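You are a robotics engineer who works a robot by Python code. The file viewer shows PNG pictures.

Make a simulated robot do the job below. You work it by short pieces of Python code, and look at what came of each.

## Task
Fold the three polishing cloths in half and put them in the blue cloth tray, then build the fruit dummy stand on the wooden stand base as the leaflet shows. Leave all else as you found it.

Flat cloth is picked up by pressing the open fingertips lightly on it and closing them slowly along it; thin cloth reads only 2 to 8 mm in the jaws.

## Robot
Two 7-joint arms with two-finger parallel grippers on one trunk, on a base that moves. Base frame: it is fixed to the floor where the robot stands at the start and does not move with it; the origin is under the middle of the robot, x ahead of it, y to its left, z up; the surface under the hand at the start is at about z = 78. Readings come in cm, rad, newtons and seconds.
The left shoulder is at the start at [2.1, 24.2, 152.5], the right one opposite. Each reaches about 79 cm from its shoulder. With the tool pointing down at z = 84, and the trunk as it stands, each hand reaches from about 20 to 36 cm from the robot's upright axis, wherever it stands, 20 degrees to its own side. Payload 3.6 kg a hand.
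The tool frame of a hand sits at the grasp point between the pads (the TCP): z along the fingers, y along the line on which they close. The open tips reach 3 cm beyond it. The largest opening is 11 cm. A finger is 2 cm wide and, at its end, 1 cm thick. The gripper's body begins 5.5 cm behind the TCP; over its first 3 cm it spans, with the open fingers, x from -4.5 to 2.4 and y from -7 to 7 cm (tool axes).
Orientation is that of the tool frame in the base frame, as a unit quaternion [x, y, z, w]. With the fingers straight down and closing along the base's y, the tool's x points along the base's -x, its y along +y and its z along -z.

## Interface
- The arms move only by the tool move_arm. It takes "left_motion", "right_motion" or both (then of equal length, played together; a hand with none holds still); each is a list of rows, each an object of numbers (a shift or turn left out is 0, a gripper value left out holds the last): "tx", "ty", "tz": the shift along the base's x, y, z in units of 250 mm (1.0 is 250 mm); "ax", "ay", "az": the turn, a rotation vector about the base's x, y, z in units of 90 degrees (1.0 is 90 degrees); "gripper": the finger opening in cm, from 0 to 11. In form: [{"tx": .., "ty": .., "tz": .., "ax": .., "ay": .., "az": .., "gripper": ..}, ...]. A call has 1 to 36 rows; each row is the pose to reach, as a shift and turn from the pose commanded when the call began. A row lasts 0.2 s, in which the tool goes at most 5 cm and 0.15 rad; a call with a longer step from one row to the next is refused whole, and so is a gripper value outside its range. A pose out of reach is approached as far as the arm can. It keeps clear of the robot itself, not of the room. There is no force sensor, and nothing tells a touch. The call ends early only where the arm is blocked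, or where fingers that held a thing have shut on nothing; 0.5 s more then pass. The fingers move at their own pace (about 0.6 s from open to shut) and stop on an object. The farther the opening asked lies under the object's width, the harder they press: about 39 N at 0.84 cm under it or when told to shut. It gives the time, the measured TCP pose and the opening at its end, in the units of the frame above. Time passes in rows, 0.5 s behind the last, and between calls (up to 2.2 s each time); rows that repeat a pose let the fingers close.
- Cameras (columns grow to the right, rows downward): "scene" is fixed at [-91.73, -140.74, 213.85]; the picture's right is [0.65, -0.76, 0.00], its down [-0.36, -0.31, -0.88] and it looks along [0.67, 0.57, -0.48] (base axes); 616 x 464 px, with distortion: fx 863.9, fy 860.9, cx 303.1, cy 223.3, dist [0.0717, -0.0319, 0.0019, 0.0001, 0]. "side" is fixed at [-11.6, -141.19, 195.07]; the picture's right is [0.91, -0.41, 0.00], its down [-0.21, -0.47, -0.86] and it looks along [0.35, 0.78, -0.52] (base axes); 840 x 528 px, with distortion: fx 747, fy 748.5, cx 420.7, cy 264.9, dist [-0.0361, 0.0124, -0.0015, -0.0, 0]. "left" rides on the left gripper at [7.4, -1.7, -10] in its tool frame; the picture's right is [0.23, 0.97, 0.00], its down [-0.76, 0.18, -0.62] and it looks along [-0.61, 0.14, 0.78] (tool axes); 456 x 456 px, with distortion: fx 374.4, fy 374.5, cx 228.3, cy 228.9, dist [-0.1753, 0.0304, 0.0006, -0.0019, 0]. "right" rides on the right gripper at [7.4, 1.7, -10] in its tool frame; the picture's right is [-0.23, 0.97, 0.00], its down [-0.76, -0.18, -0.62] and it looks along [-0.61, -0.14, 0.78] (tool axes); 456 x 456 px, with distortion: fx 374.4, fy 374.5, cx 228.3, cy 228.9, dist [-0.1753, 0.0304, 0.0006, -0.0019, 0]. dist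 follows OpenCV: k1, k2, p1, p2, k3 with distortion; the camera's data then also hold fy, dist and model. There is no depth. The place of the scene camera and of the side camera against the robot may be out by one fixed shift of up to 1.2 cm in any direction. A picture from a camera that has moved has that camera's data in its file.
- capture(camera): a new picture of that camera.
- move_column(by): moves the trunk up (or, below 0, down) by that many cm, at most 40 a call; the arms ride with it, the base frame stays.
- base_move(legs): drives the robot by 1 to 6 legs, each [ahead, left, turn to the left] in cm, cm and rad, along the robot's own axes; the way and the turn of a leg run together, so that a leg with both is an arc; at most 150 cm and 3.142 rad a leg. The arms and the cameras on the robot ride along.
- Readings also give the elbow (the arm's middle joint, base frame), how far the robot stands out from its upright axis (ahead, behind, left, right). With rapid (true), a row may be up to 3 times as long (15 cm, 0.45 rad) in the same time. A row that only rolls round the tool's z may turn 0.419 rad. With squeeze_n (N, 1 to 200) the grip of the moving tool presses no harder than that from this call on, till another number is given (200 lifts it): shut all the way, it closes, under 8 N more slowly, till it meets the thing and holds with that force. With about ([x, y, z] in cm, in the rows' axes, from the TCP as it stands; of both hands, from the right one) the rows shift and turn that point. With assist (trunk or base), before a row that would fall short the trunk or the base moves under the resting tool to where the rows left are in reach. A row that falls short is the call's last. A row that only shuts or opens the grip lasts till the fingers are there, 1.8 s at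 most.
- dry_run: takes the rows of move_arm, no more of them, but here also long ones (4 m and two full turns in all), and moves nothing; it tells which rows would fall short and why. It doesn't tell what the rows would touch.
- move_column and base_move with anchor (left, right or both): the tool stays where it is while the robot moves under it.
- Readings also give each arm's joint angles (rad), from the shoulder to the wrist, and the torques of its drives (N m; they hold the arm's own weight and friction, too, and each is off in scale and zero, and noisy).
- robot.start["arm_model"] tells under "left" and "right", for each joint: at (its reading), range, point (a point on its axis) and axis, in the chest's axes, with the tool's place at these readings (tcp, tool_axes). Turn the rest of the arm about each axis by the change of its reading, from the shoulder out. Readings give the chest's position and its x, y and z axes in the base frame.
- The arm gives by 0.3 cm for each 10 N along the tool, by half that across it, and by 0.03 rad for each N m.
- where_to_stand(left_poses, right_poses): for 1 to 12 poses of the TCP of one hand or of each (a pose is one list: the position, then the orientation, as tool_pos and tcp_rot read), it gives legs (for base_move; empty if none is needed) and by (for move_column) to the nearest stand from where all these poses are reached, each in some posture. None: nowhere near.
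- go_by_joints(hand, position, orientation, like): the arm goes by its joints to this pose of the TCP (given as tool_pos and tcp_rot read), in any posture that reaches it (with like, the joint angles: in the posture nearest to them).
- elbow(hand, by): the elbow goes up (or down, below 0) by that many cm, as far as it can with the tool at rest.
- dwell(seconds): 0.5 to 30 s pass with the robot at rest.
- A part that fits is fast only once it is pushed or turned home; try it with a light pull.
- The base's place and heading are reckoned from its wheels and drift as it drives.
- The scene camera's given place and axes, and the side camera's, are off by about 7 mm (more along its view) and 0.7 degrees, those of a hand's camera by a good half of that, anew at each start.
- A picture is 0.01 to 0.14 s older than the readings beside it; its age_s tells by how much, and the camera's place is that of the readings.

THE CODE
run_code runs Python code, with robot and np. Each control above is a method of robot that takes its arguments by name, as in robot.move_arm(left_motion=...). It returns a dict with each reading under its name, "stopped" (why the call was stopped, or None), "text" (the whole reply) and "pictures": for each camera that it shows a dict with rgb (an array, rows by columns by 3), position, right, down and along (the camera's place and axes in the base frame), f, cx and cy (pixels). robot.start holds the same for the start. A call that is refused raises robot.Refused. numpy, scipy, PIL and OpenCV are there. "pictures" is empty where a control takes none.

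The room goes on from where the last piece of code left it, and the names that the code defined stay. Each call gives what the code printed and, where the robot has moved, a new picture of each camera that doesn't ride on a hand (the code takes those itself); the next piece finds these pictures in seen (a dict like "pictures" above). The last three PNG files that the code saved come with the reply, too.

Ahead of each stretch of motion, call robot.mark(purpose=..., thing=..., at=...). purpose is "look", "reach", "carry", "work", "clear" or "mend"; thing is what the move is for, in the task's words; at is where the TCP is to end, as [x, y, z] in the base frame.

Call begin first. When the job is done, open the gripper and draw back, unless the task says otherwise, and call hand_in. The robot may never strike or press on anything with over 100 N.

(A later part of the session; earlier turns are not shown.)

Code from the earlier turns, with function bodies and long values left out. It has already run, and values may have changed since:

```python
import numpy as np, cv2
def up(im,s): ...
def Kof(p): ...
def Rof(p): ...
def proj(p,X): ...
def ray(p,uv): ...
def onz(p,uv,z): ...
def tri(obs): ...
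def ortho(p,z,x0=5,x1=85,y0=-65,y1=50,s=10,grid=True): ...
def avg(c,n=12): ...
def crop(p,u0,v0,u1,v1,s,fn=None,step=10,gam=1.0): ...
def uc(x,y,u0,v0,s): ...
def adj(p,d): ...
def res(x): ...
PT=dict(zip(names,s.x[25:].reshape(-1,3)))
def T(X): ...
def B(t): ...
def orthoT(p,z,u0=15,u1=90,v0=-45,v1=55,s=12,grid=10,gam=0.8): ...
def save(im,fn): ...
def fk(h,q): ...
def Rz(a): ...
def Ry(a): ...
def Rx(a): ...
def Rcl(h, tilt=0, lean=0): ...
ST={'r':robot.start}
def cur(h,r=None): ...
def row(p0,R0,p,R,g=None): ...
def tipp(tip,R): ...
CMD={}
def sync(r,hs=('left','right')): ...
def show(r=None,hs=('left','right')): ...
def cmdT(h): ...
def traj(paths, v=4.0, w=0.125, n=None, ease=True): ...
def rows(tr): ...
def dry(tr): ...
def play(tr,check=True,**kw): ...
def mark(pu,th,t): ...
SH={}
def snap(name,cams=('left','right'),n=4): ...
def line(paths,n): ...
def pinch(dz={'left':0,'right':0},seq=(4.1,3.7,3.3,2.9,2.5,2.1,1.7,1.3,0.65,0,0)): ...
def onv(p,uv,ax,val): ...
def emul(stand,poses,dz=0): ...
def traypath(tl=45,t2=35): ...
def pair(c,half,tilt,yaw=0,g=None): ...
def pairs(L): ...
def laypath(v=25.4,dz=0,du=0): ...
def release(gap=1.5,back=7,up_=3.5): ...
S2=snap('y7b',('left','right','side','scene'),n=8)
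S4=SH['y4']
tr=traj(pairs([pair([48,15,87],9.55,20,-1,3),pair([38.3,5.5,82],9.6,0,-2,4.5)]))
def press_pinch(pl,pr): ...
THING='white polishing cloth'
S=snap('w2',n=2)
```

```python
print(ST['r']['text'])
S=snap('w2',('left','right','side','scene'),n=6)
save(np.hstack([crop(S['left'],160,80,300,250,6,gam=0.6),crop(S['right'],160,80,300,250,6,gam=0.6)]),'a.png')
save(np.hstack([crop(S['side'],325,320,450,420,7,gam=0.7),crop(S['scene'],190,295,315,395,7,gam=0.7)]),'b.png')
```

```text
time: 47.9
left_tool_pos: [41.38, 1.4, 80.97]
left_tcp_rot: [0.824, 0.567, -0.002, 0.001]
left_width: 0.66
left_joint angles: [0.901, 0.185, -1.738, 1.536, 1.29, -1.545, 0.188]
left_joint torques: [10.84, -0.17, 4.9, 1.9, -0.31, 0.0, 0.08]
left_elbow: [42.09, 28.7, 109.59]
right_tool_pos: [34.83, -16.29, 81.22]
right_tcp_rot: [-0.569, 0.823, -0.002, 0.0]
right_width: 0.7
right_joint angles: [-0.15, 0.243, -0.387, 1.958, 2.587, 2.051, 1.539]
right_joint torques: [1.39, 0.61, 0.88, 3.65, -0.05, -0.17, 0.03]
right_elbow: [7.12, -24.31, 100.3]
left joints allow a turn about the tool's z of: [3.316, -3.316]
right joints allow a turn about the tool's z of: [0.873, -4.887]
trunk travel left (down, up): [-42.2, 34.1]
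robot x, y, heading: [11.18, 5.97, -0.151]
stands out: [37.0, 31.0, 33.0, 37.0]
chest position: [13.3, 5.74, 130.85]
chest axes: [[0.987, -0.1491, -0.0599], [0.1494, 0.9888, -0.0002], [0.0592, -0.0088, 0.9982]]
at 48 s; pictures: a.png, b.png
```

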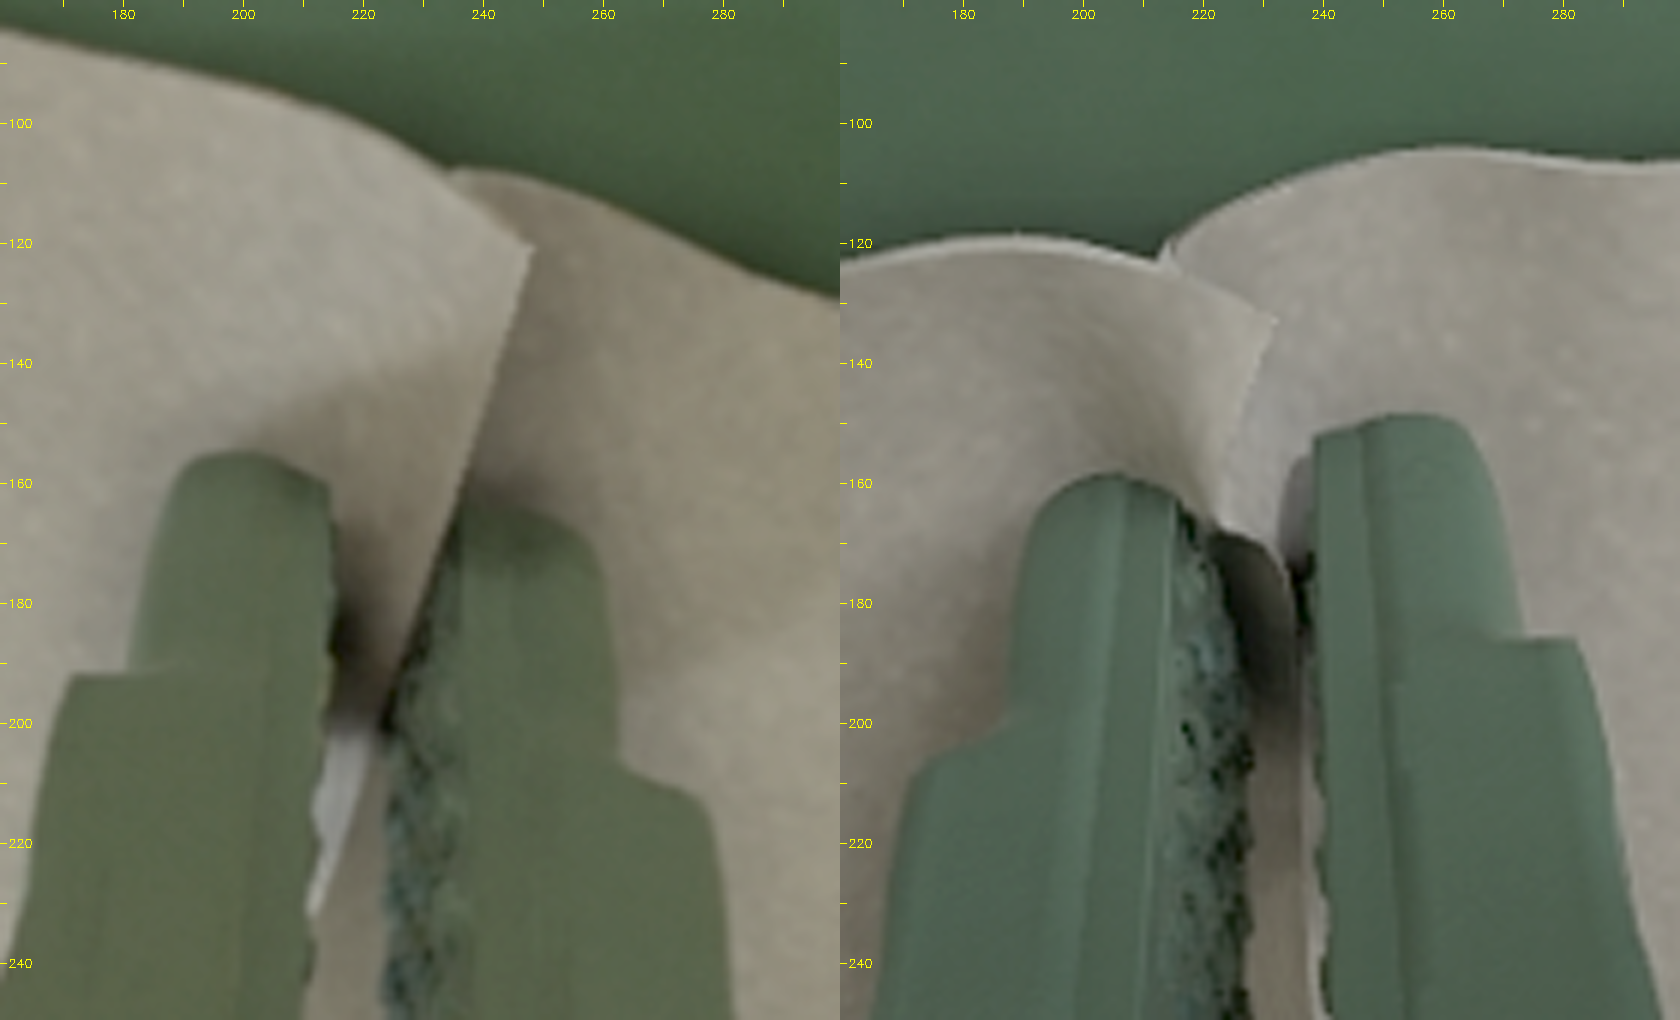

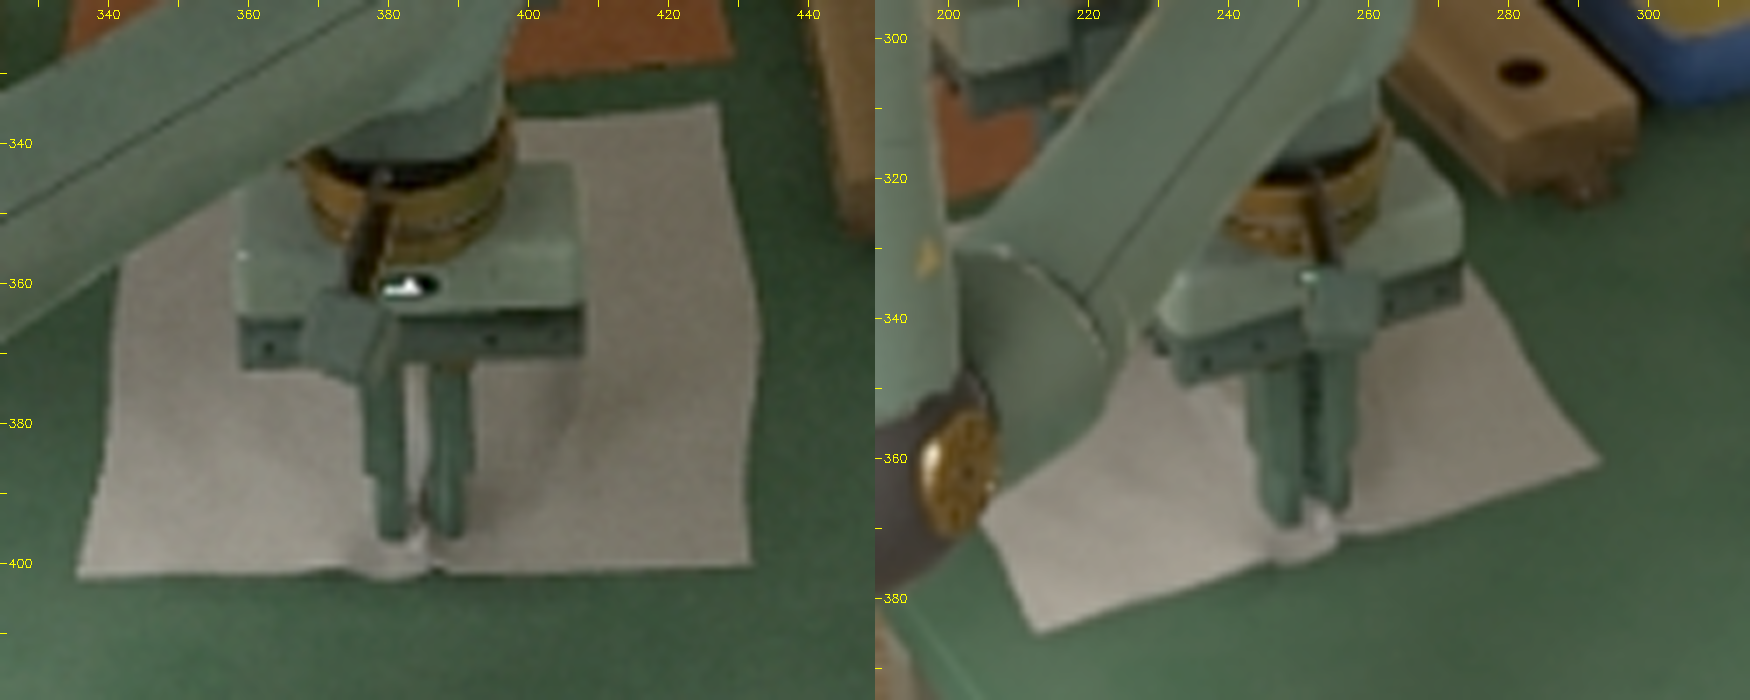

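```python
mark('work',THING,[42,18,97])
tr=traj(pairs([pair([38.6,5.2,84],9.5,2,-1.7),pair([41,6,91],9.5,15,-1),pair([45,10,95],9.5,25,0)]),v=2.0)
play(tr)
S=snap('w3',('left','right','side','scene'),n=1)
save(np.hstack([up(S['left']['rgb'],2),up(S['right']['rgb'],2)]),'a.png')
save(np.hstack([crop(S['side'],330,230,510,440,4,gam=0.8),crop(S['scene'],160,200,370,410,4,gam=0.8)]),'b.png')
```

```text
t 51.0 stopped None base [11.18, 5.97, -0.151] chest [13.4, 5.68, 130.84] [0.9869, -0.1491, -0.0609] out [40.0, 31.0, 40.0, 40.0]
left tcp [43.82 19.58 97.69] err [ 0.09  0.08 -0.03] rerr [ 0.04  0.   -0.2 ] w 0.2 elbow [ 33.02  48.21 117.5 ] q [ 1.18  0.41 -1.7   2.12  1.21 -1.86  0.59] tau [13.1  -0.24  7.33  2.3  -0.45 -0.38  0.13]
right tcp [43.8   0.52 97.76] err [0.07 0.02 0.04] rerr [ 0.03 -0.16 -0.04] w 0.21 elbow [ 23.64 -21.94 101.21] q [ 0.15  0.36 -0.7   2.37  2.14  2.5   1.52] tau [ 4.6  -0.33  2.26  5.33 -0.35 -0.44  0.04]
at 51 s; pictures: scene, side, a.png, b.png
```

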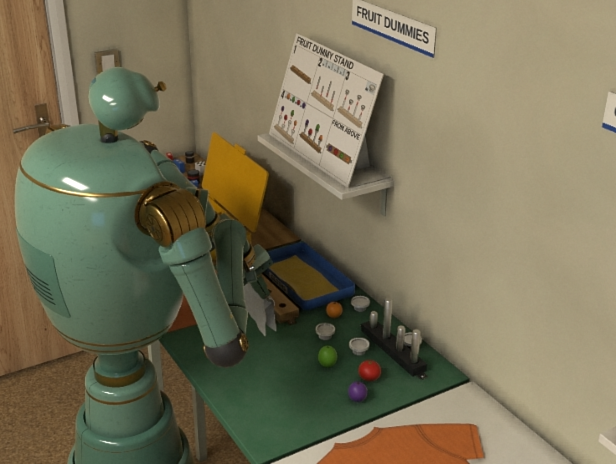

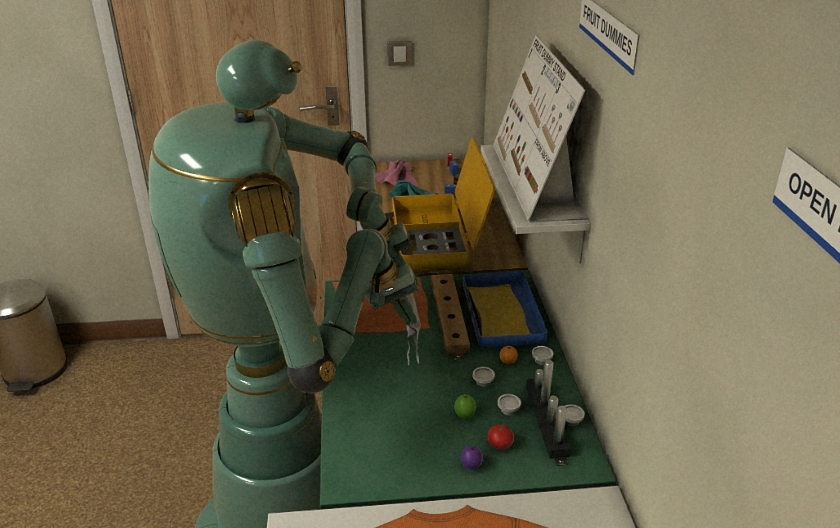

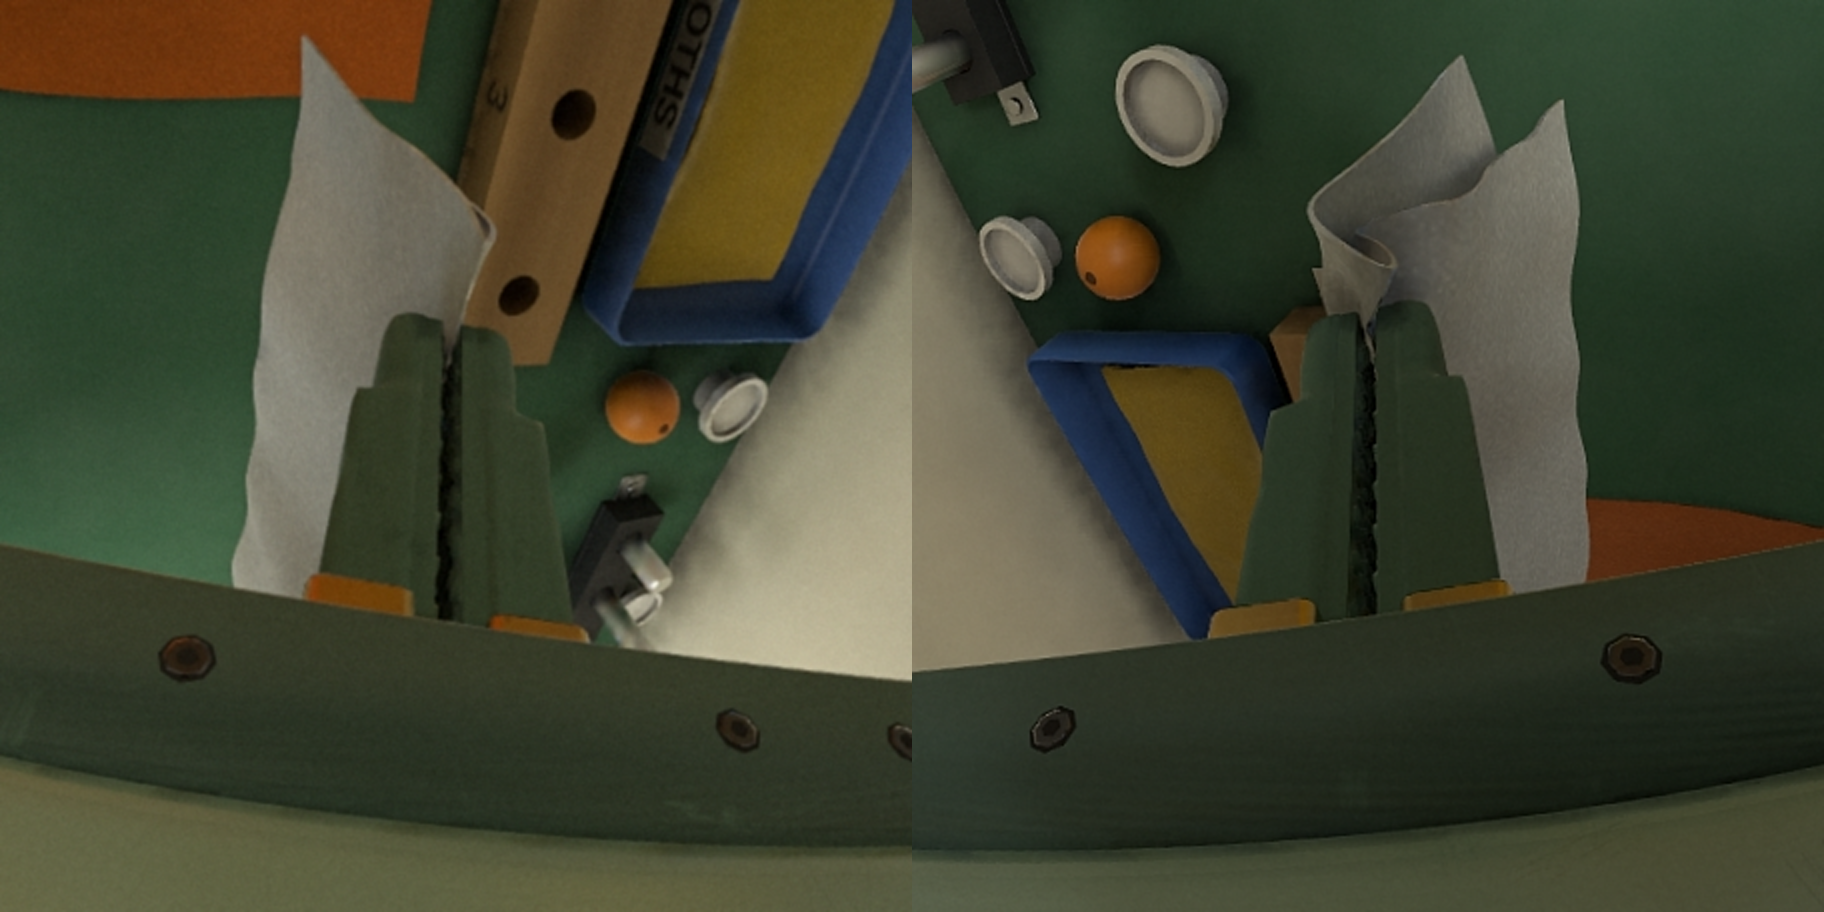

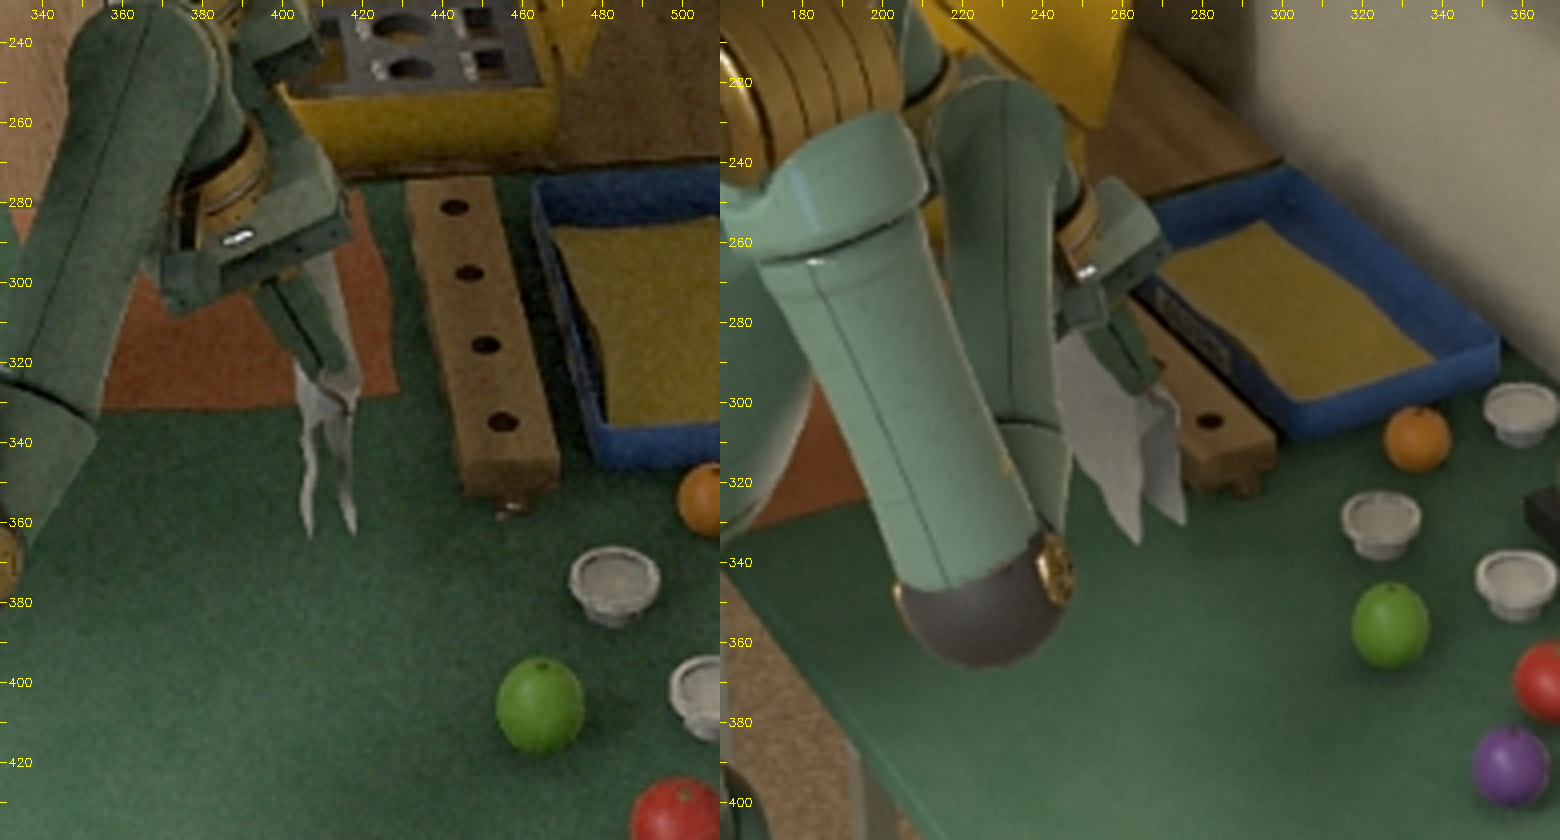

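```python
for a,b in [((310,540),(419,545)),((354,535),(464,526))]:
    X,e=tri([(S['side'],uc(*a,330,230,4)),(S['scene'],uc(*b,160,200,4))]); print('corner',T(X),e)
mark('carry',THING,[74.5,35,96])
tr=traj(pairs([pair([52,21,95.3],9.5,29),pair([63,25.4,95.3],9.5,36),pair([77,25.5,93.8],9.5,47)]),v=3.0)
play(tr)
S=snap('w5',('left','right','side','scene'),n=1)
save(np.hstack([up(S['left']['rgb'],2),up(S['right']['rgb'],2)]),'a.png')
save(np.hstack([crop(S['side'],400,190,580,370,5,gam=0.8),crop(S['scene'],210,160,390,340,5,gam=0.8)]),'b.png')
```

```text
corner [43.93 -1.18 83.98] [array([0. , 0.2]), array([-0.1, -0.1])]
corner [46.35 -2.84 85.55] [array([0., 0.]), array([0. , 0.1])]
t 54.8 stopped None base [11.18, 5.97, -0.151] chest [13.44, 5.71, 130.89] [0.987, -0.1491, -0.0608] out [73.0, 31.0, 36.0, 30.0]
left tcp [74.84 35.04 95.79] err [ 0.04  0.04 -0.06] rerr [-0.23  0.08 -0.11] w 0.21 elbow [ 35.34  44.47 118.59] q [ 1.22  0.28 -1.55  0.87  0.87 -0.67 -0.53] tau [20.83  1.22  6.99  1.55 -0.35  0.3   0.13]
right tcp [74.87 16.08 95.87] err [0.07 0.08 0.02] rerr [ 0.02  0.27 -0.35] w 0.21 elbow [ 38.32  -1.74 111.1 ] q [ 0.84 -0.21 -0.5   0.81  2.44  1.17  2.12] tau [14.05 -3.7   1.23  6.94 -0.64 -0.47 -0.04]
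at 55 s; pictures: scene, side, a.png, b.png
```

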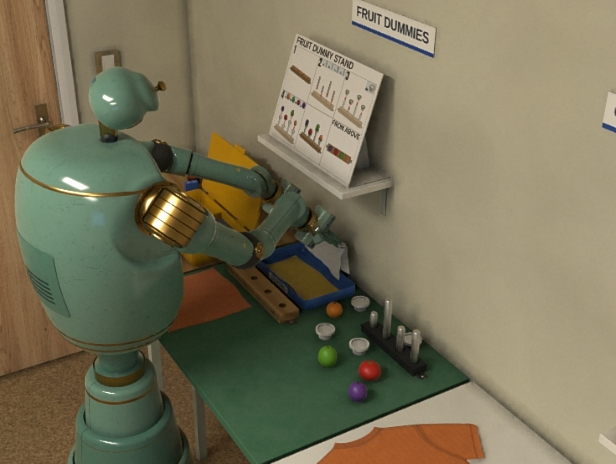

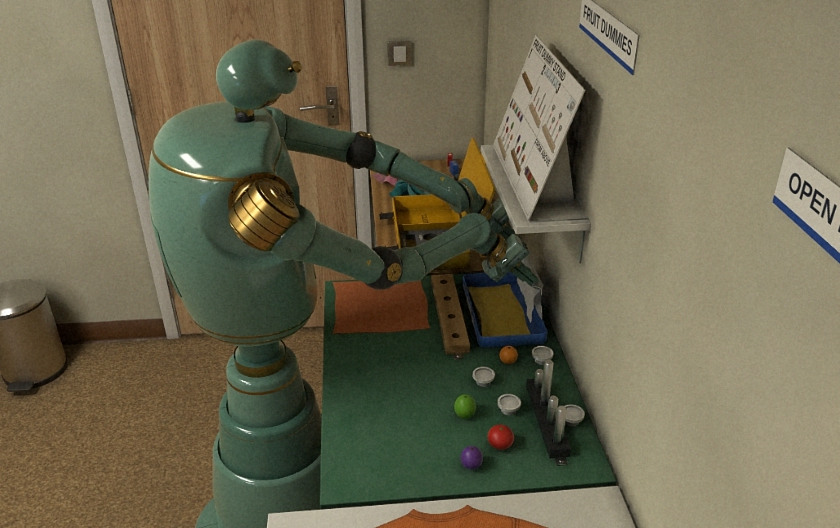

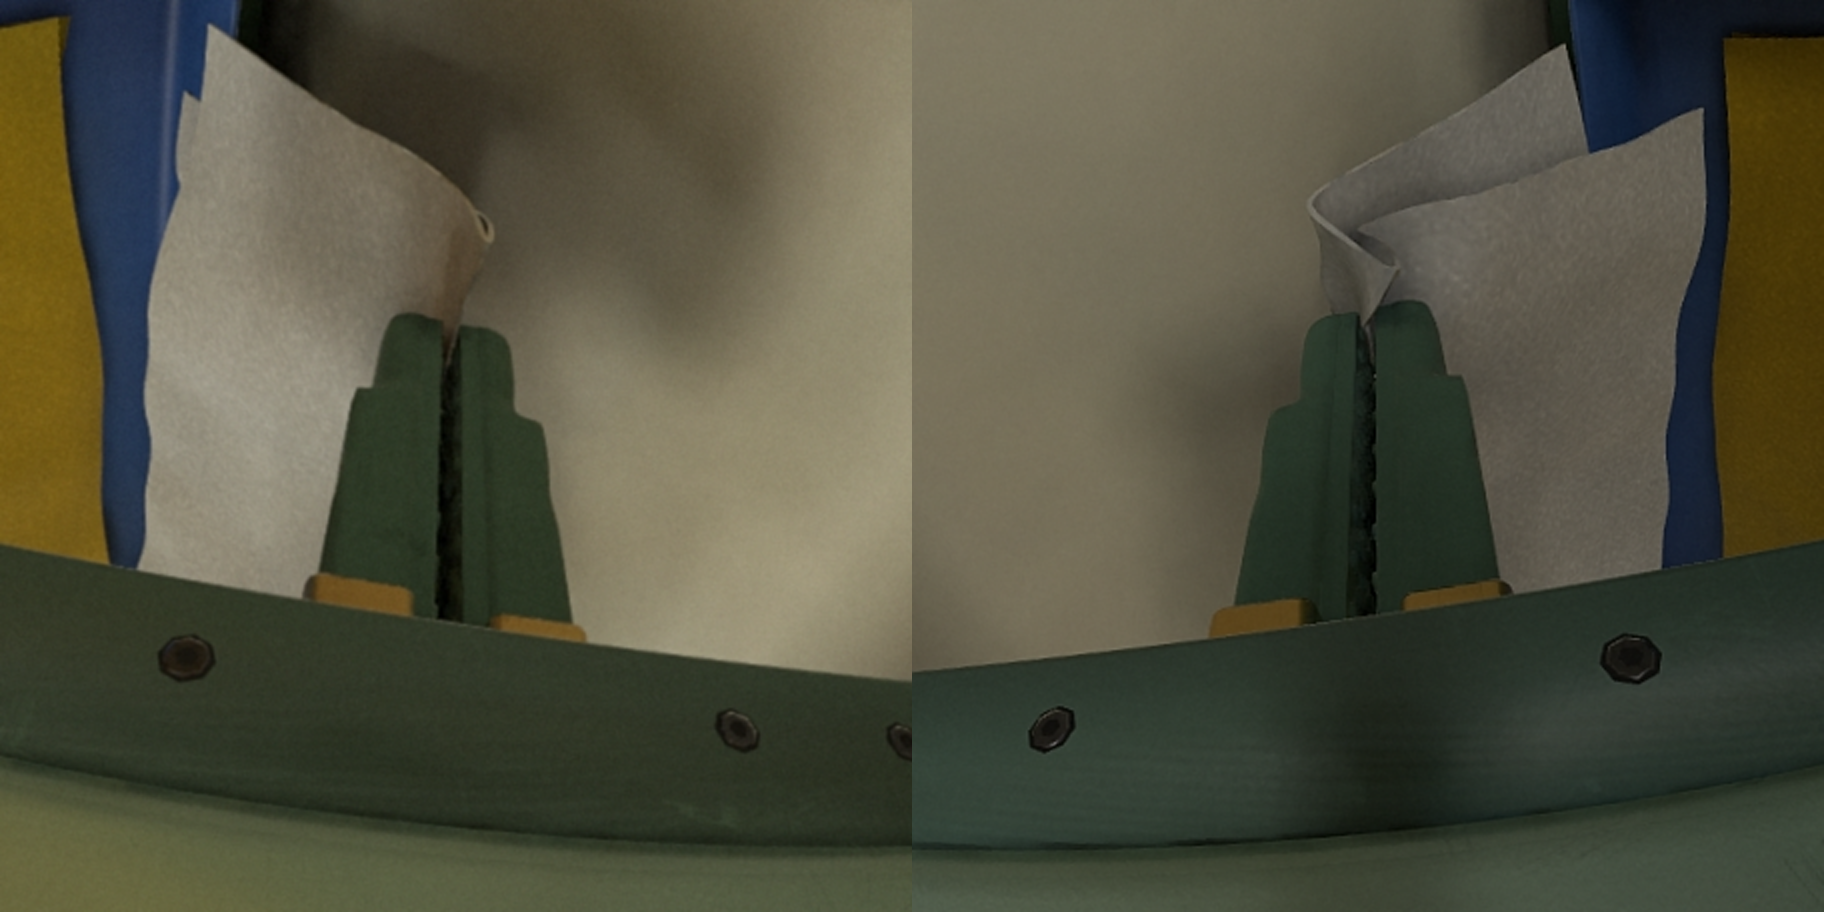

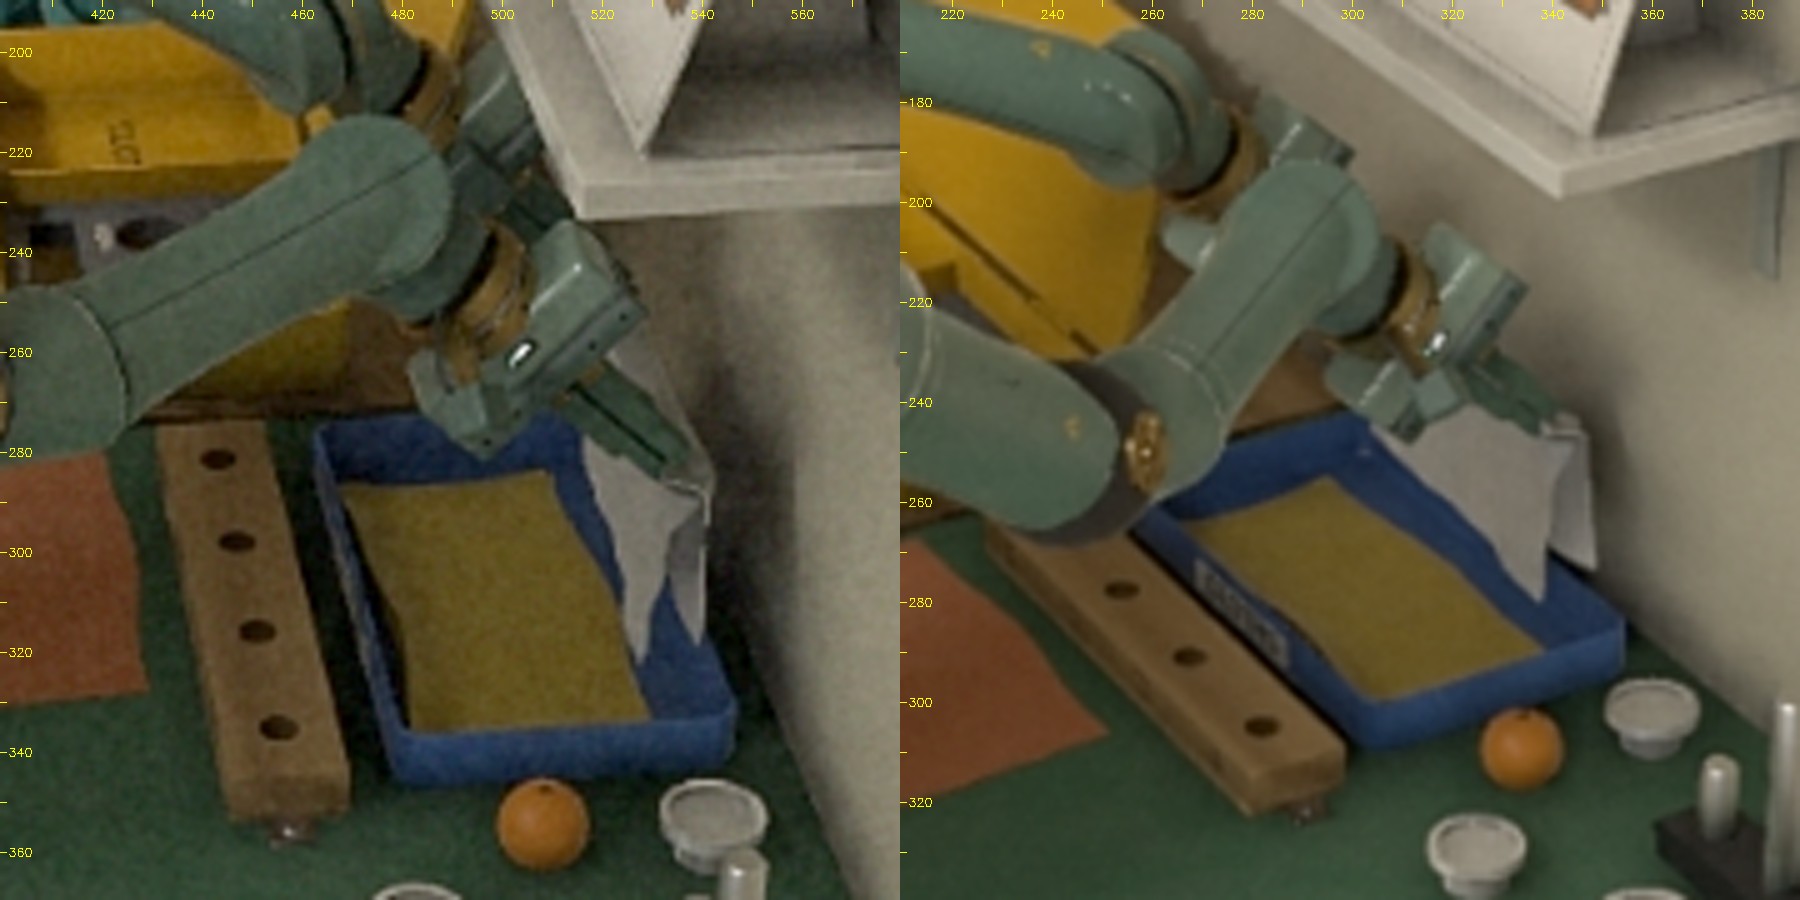

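```python
for a,b in [((641,667),(639,603)),((700,648),(698,570))]:
    X,e=tri([(S['side'],uc(*a,400,190,5)),(S['scene'],uc(*b,210,160,5))]); print('corner',T(X),e)
for h,qs in (('left',[(208,24),(184,90)]),('right',[(1703-912,108),(1565-912,44)])):
    for q in qs: print(h,T(onz(S[h],uc(*q,0,0,2),82.5)),T(onz(S[h],uc(*q,0,0,2),84)))
```

```text
corner [75.95 13.87 82.64] [array([ 0., -0.]), array([0. , 0.1])]
corner [78.13 11.16 85.62] [array([ 0. , -0.1]), array([0. , 0.2])]
left [77.96 38.57 82.5 ] [77.04 38.88 84.  ]
left [77.38 36.81 82.5 ] [76.51 37.26 84.  ]
right [75.45 14.59 82.5 ] [74.73 14.13 84.  ]
right [79.59 12.94 82.5 ] [78.54 12.61 84.  ]
at 55 s; pictures: none, as the robot has not moved
```

```python
mark('carry',THING,[64.6,35,83.5])
L=pairs([pair([u,25.7,z],9.5,t) for u,z,t in [(77.2,91.4,47),(76.4,89.7,47),(74.4,88.1,46),(71.9,86.1,45),(69.2,83.6,43),(66.5,81.3,42)]])
play(traj(L,v=1.3))
S=snap('w6',('left','right','side','scene'),n=2)
save(np.hstack([up(S['left']['rgb'],2),up(S['right']['rgb'],2)]),'a.png')
save(np.hstack([crop(S['side'],455,262,555,352,9,gam=0.6),crop(S['scene'],260,230,360,320,9,gam=0.6)]),'b.png')
```

```text
t 58.8 stopped None base [11.18, 5.97, -0.151] chest [13.43, 5.71, 130.84] [0.9869, -0.1491, -0.0609] out [63.0, 31.0, 40.0, 30.0]
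left tcp [64.52 35.19 83.5 ] err [ 0.03 -0.01 -0.03] rerr [ 0.31 -0.04  0.08] w 0.2 elbow [ 29.96  47.28 112.2 ] q [ 0.96  0.4  -1.54  1.08  0.51 -0.69 -0.24] tau [18.25  1.56  6.47  1.9  -0.27  0.2  -0.08]
right tcp [64.51 16.24 83.53] err [0.02 0.04 0.  ] rerr [-0.2  -0.02 -0.19] w 0.21 elbow [ 31.29  -2.88 105.09] q [ 0.54 -0.22 -0.56  0.9   2.32  1.1   2.29] tau [11.68 -6.28  0.63  6.36 -0.67 -0.48  0.02]
at 59 s; pictures: scene, side, a.png, b.png
```

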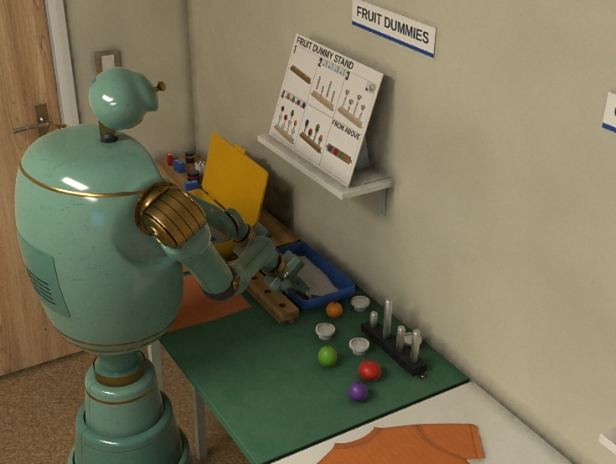

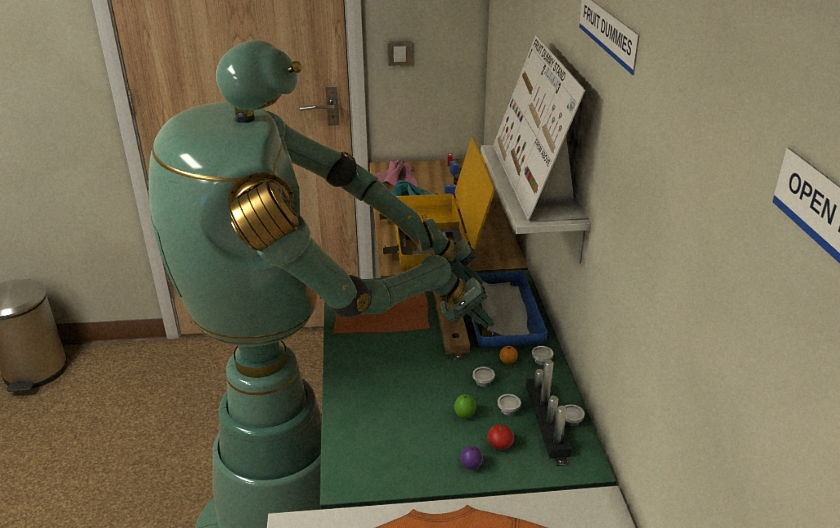

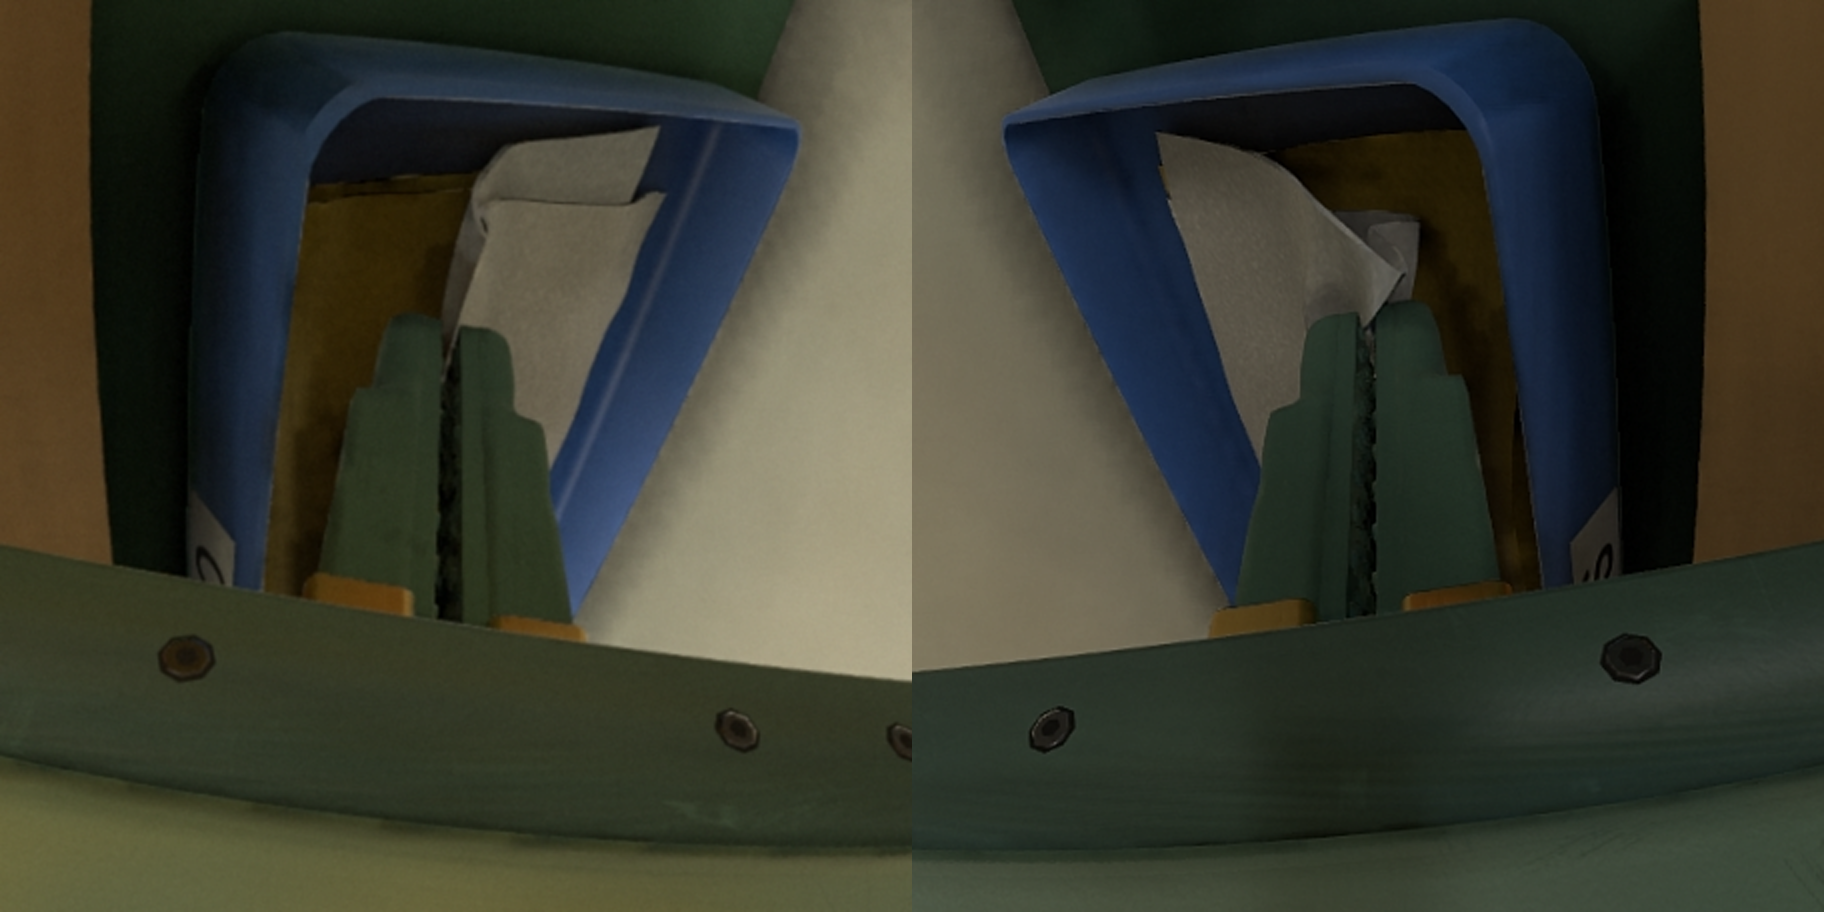

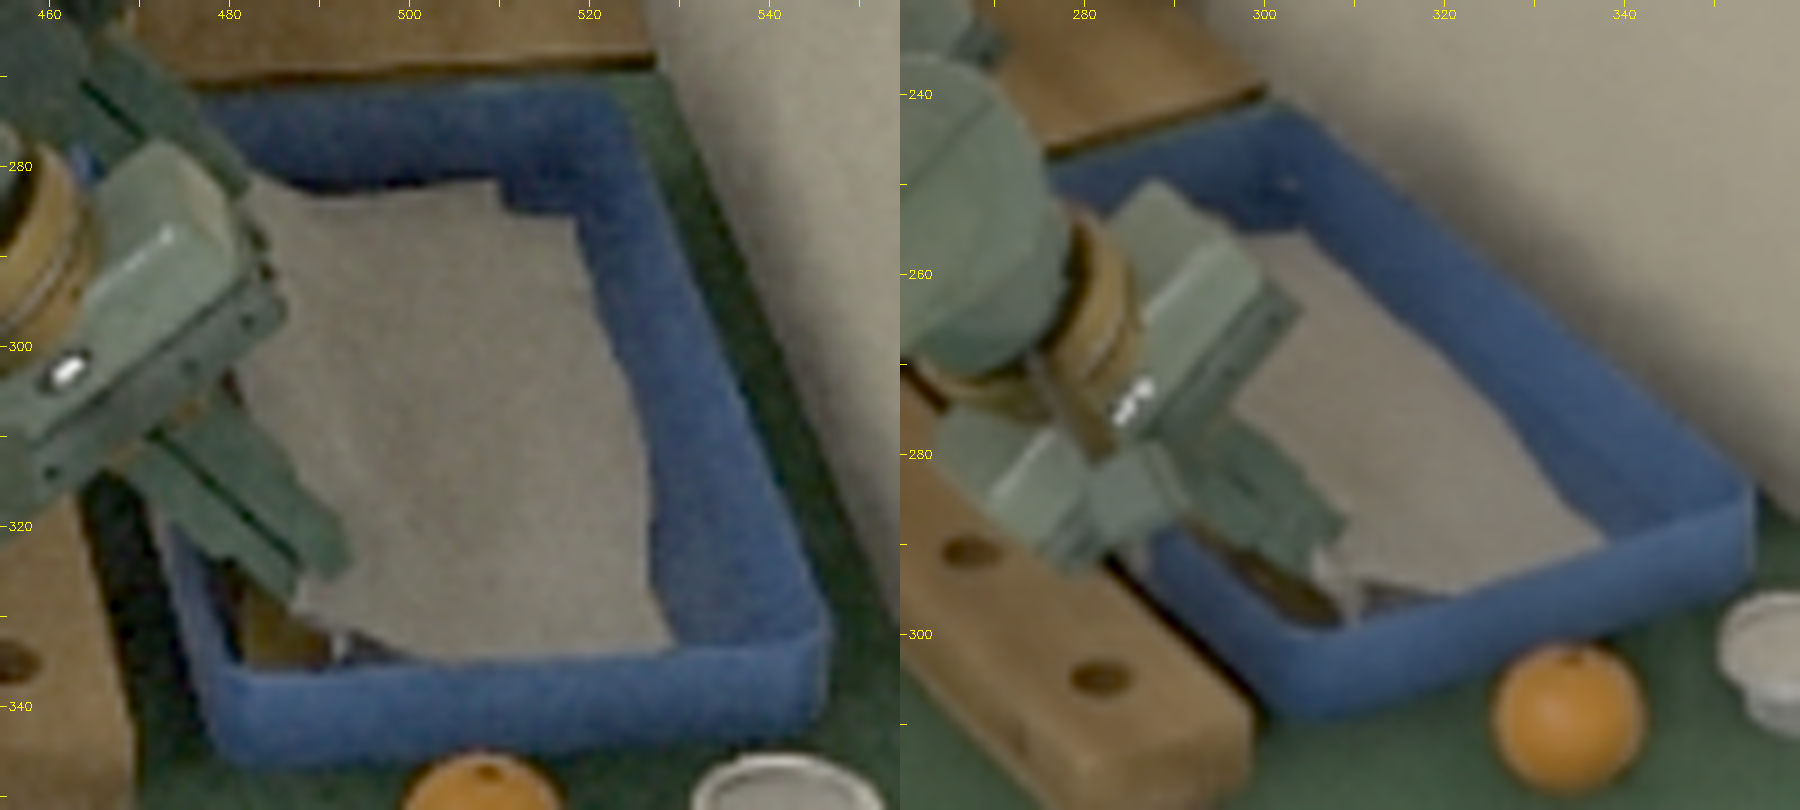

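```python
save(np.hstack([orthoT(S[h],78.7,u0=60,u1=82,v0=a,v1=a+22,s=38,grid=2,gam=0.6) for h,a in (('left',22),('right',8))]),'a.png')
save(np.hstack([crop(S['left'],200,40,350,200,6,gam=0.55),crop(S['right'],110,40,270,200,6,gam=0.55)]),'b.png')
```

```text
at 59 s; pictures: a.png, b.png
```

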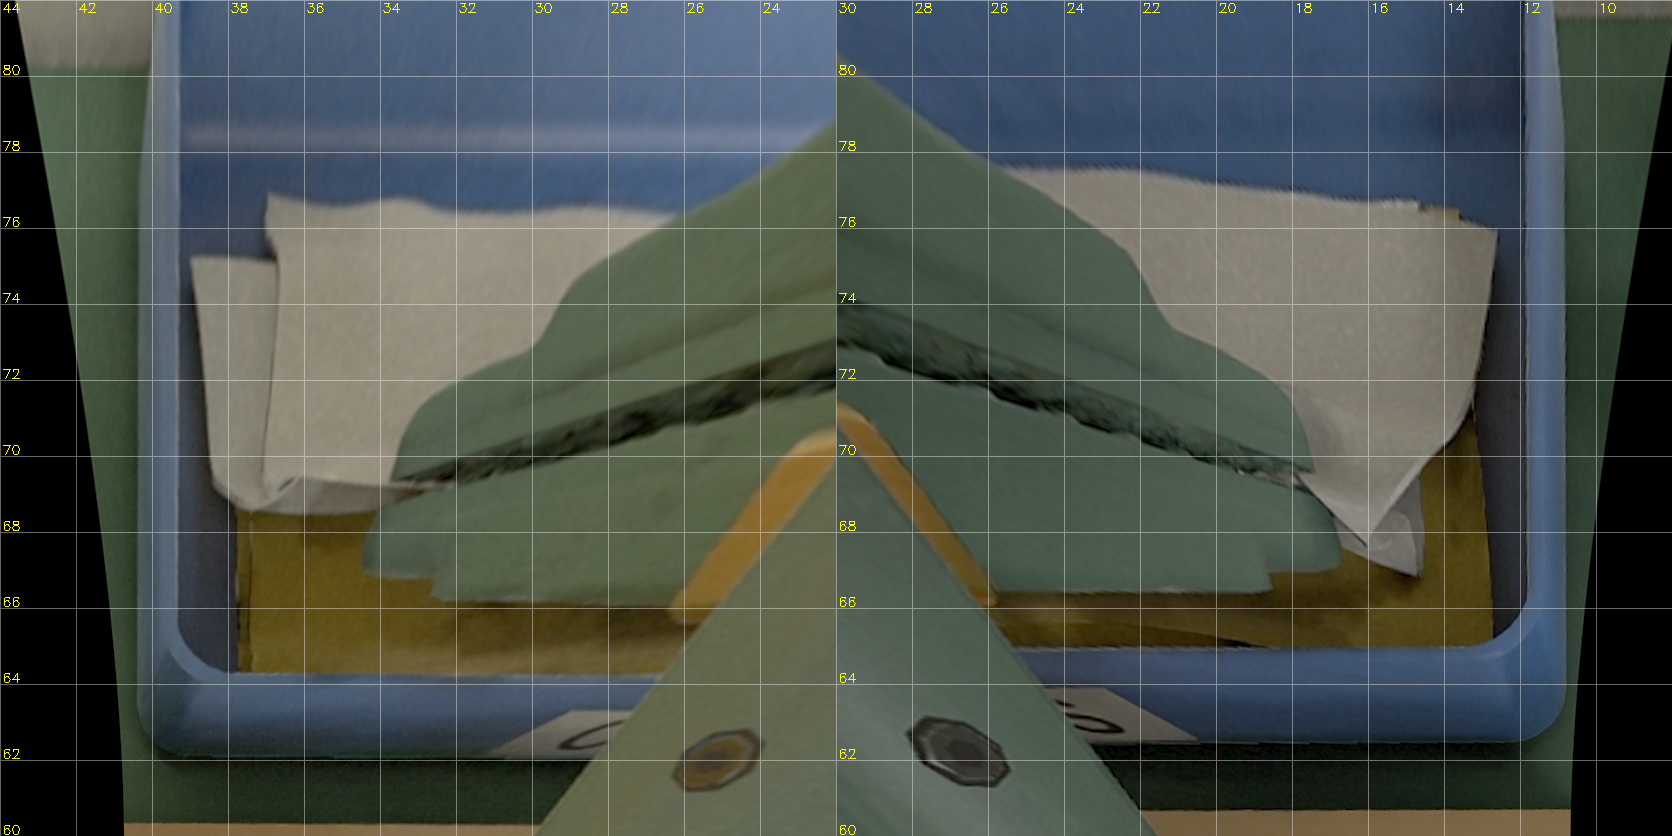

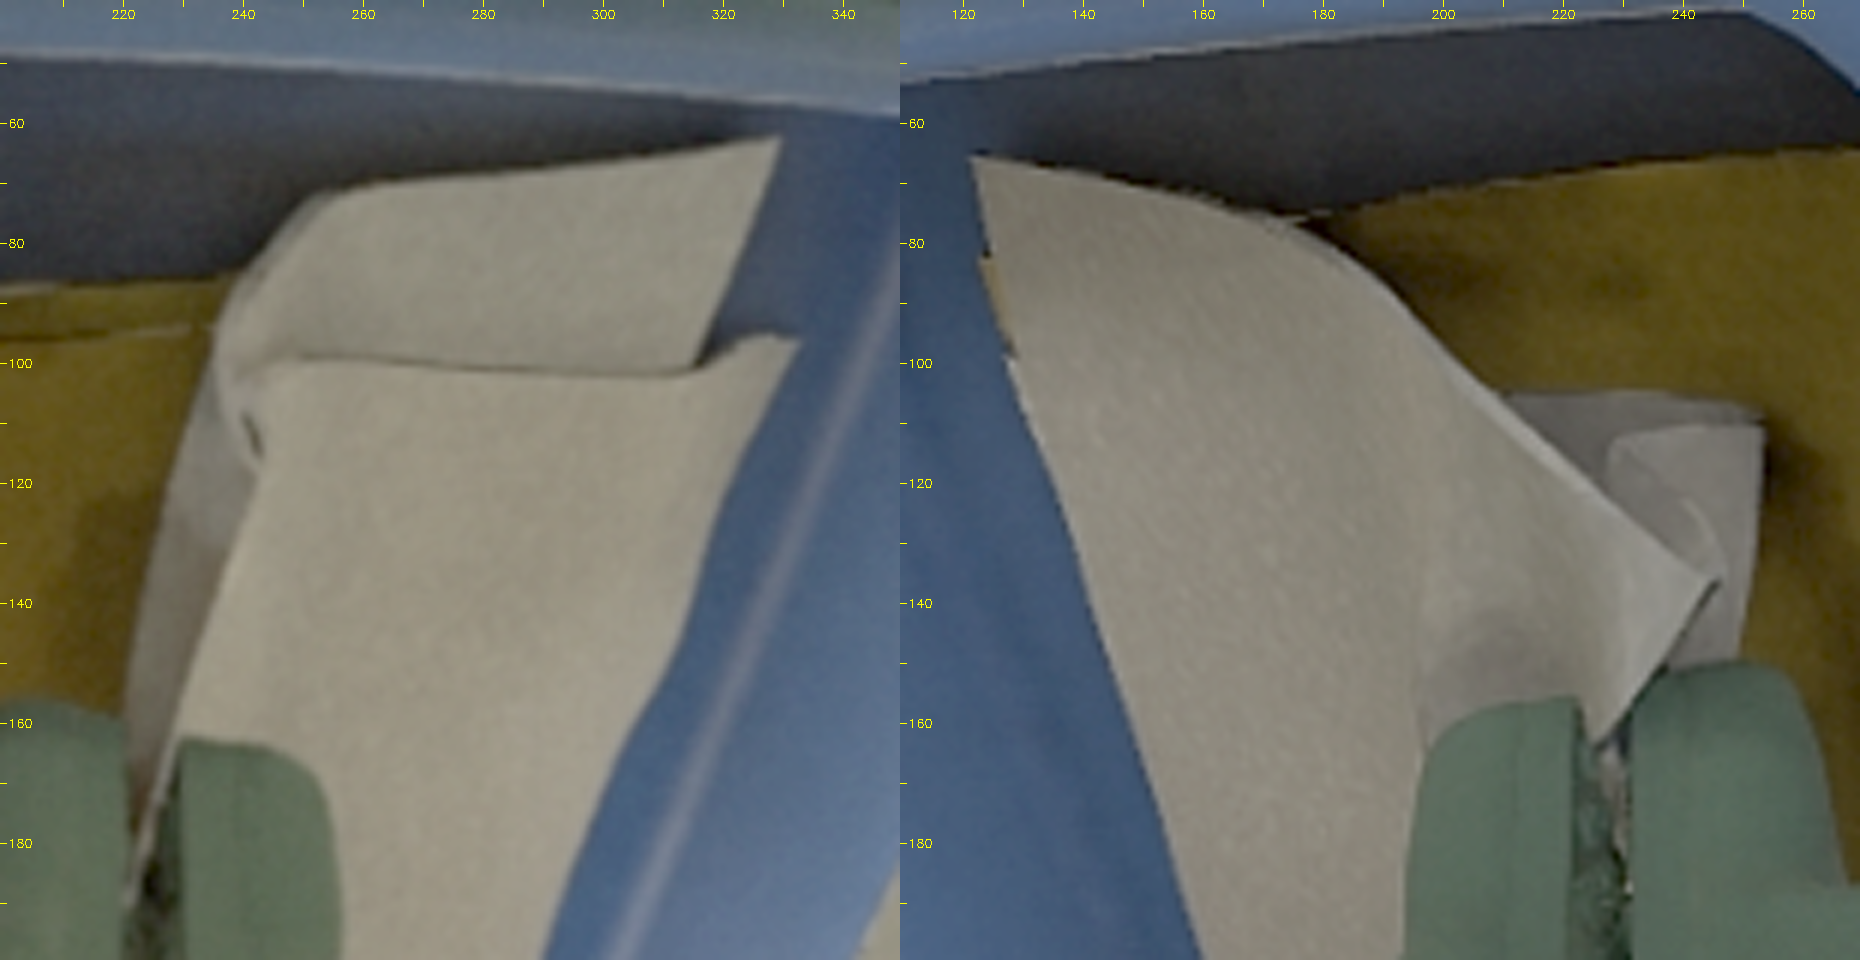

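```python
mark('clear',THING,[60,35,92])
release()
S=snap('w7',('left','right','side','scene'),n=4)
save(np.hstack([up(S['left']['rgb'],2),up(S['right']['rgb'],2)]),'a.png')
save(np.hstack([orthoT(S[h],78.8,u0=58,u1=84,v0=8,v1=44,s=24,grid=2,gam=0.6) for h in ('left','right')]),'b.png')
save(np.hstack([crop(S['side'],455,262,555,352,9,gam=0.6),crop(S['scene'],260,230,360,320,9,gam=0.6)]),'c.png')
```

```text
t 61.3 stopped None base [11.18, 5.97, -0.151] chest [13.43, 5.71, 130.84] [0.9869, -0.1491, -0.061] out [59.0, 31.0, 47.0, 30.0]
left tcp [60.01 35.24 92.37] err [ 0.06  0.04 -0.01] rerr [0.19 0.04 0.13] w 1.5 elbow [ 27.09  53.91 115.41] q [ 1.01  0.65 -1.48  1.62  0.64 -1.05 -0.12] tau [16.18  2.34  8.21  2.38 -0.39  0.11 -0.04]
right tcp [59.95 16.26 92.32] err [-0.01  0.06 -0.06] rerr [-0.17  0.03 -0.1 ] w 1.51 elbow [ 29.27  -6.19 102.91] q [ 0.44 -0.11 -0.7   1.44  2.26  1.6   2.01] tau [ 9.98 -6.29  1.27  6.47 -0.68 -0.47  0.04]
at 61 s; pictures: scene, side, a.png, b.png, c.png
```

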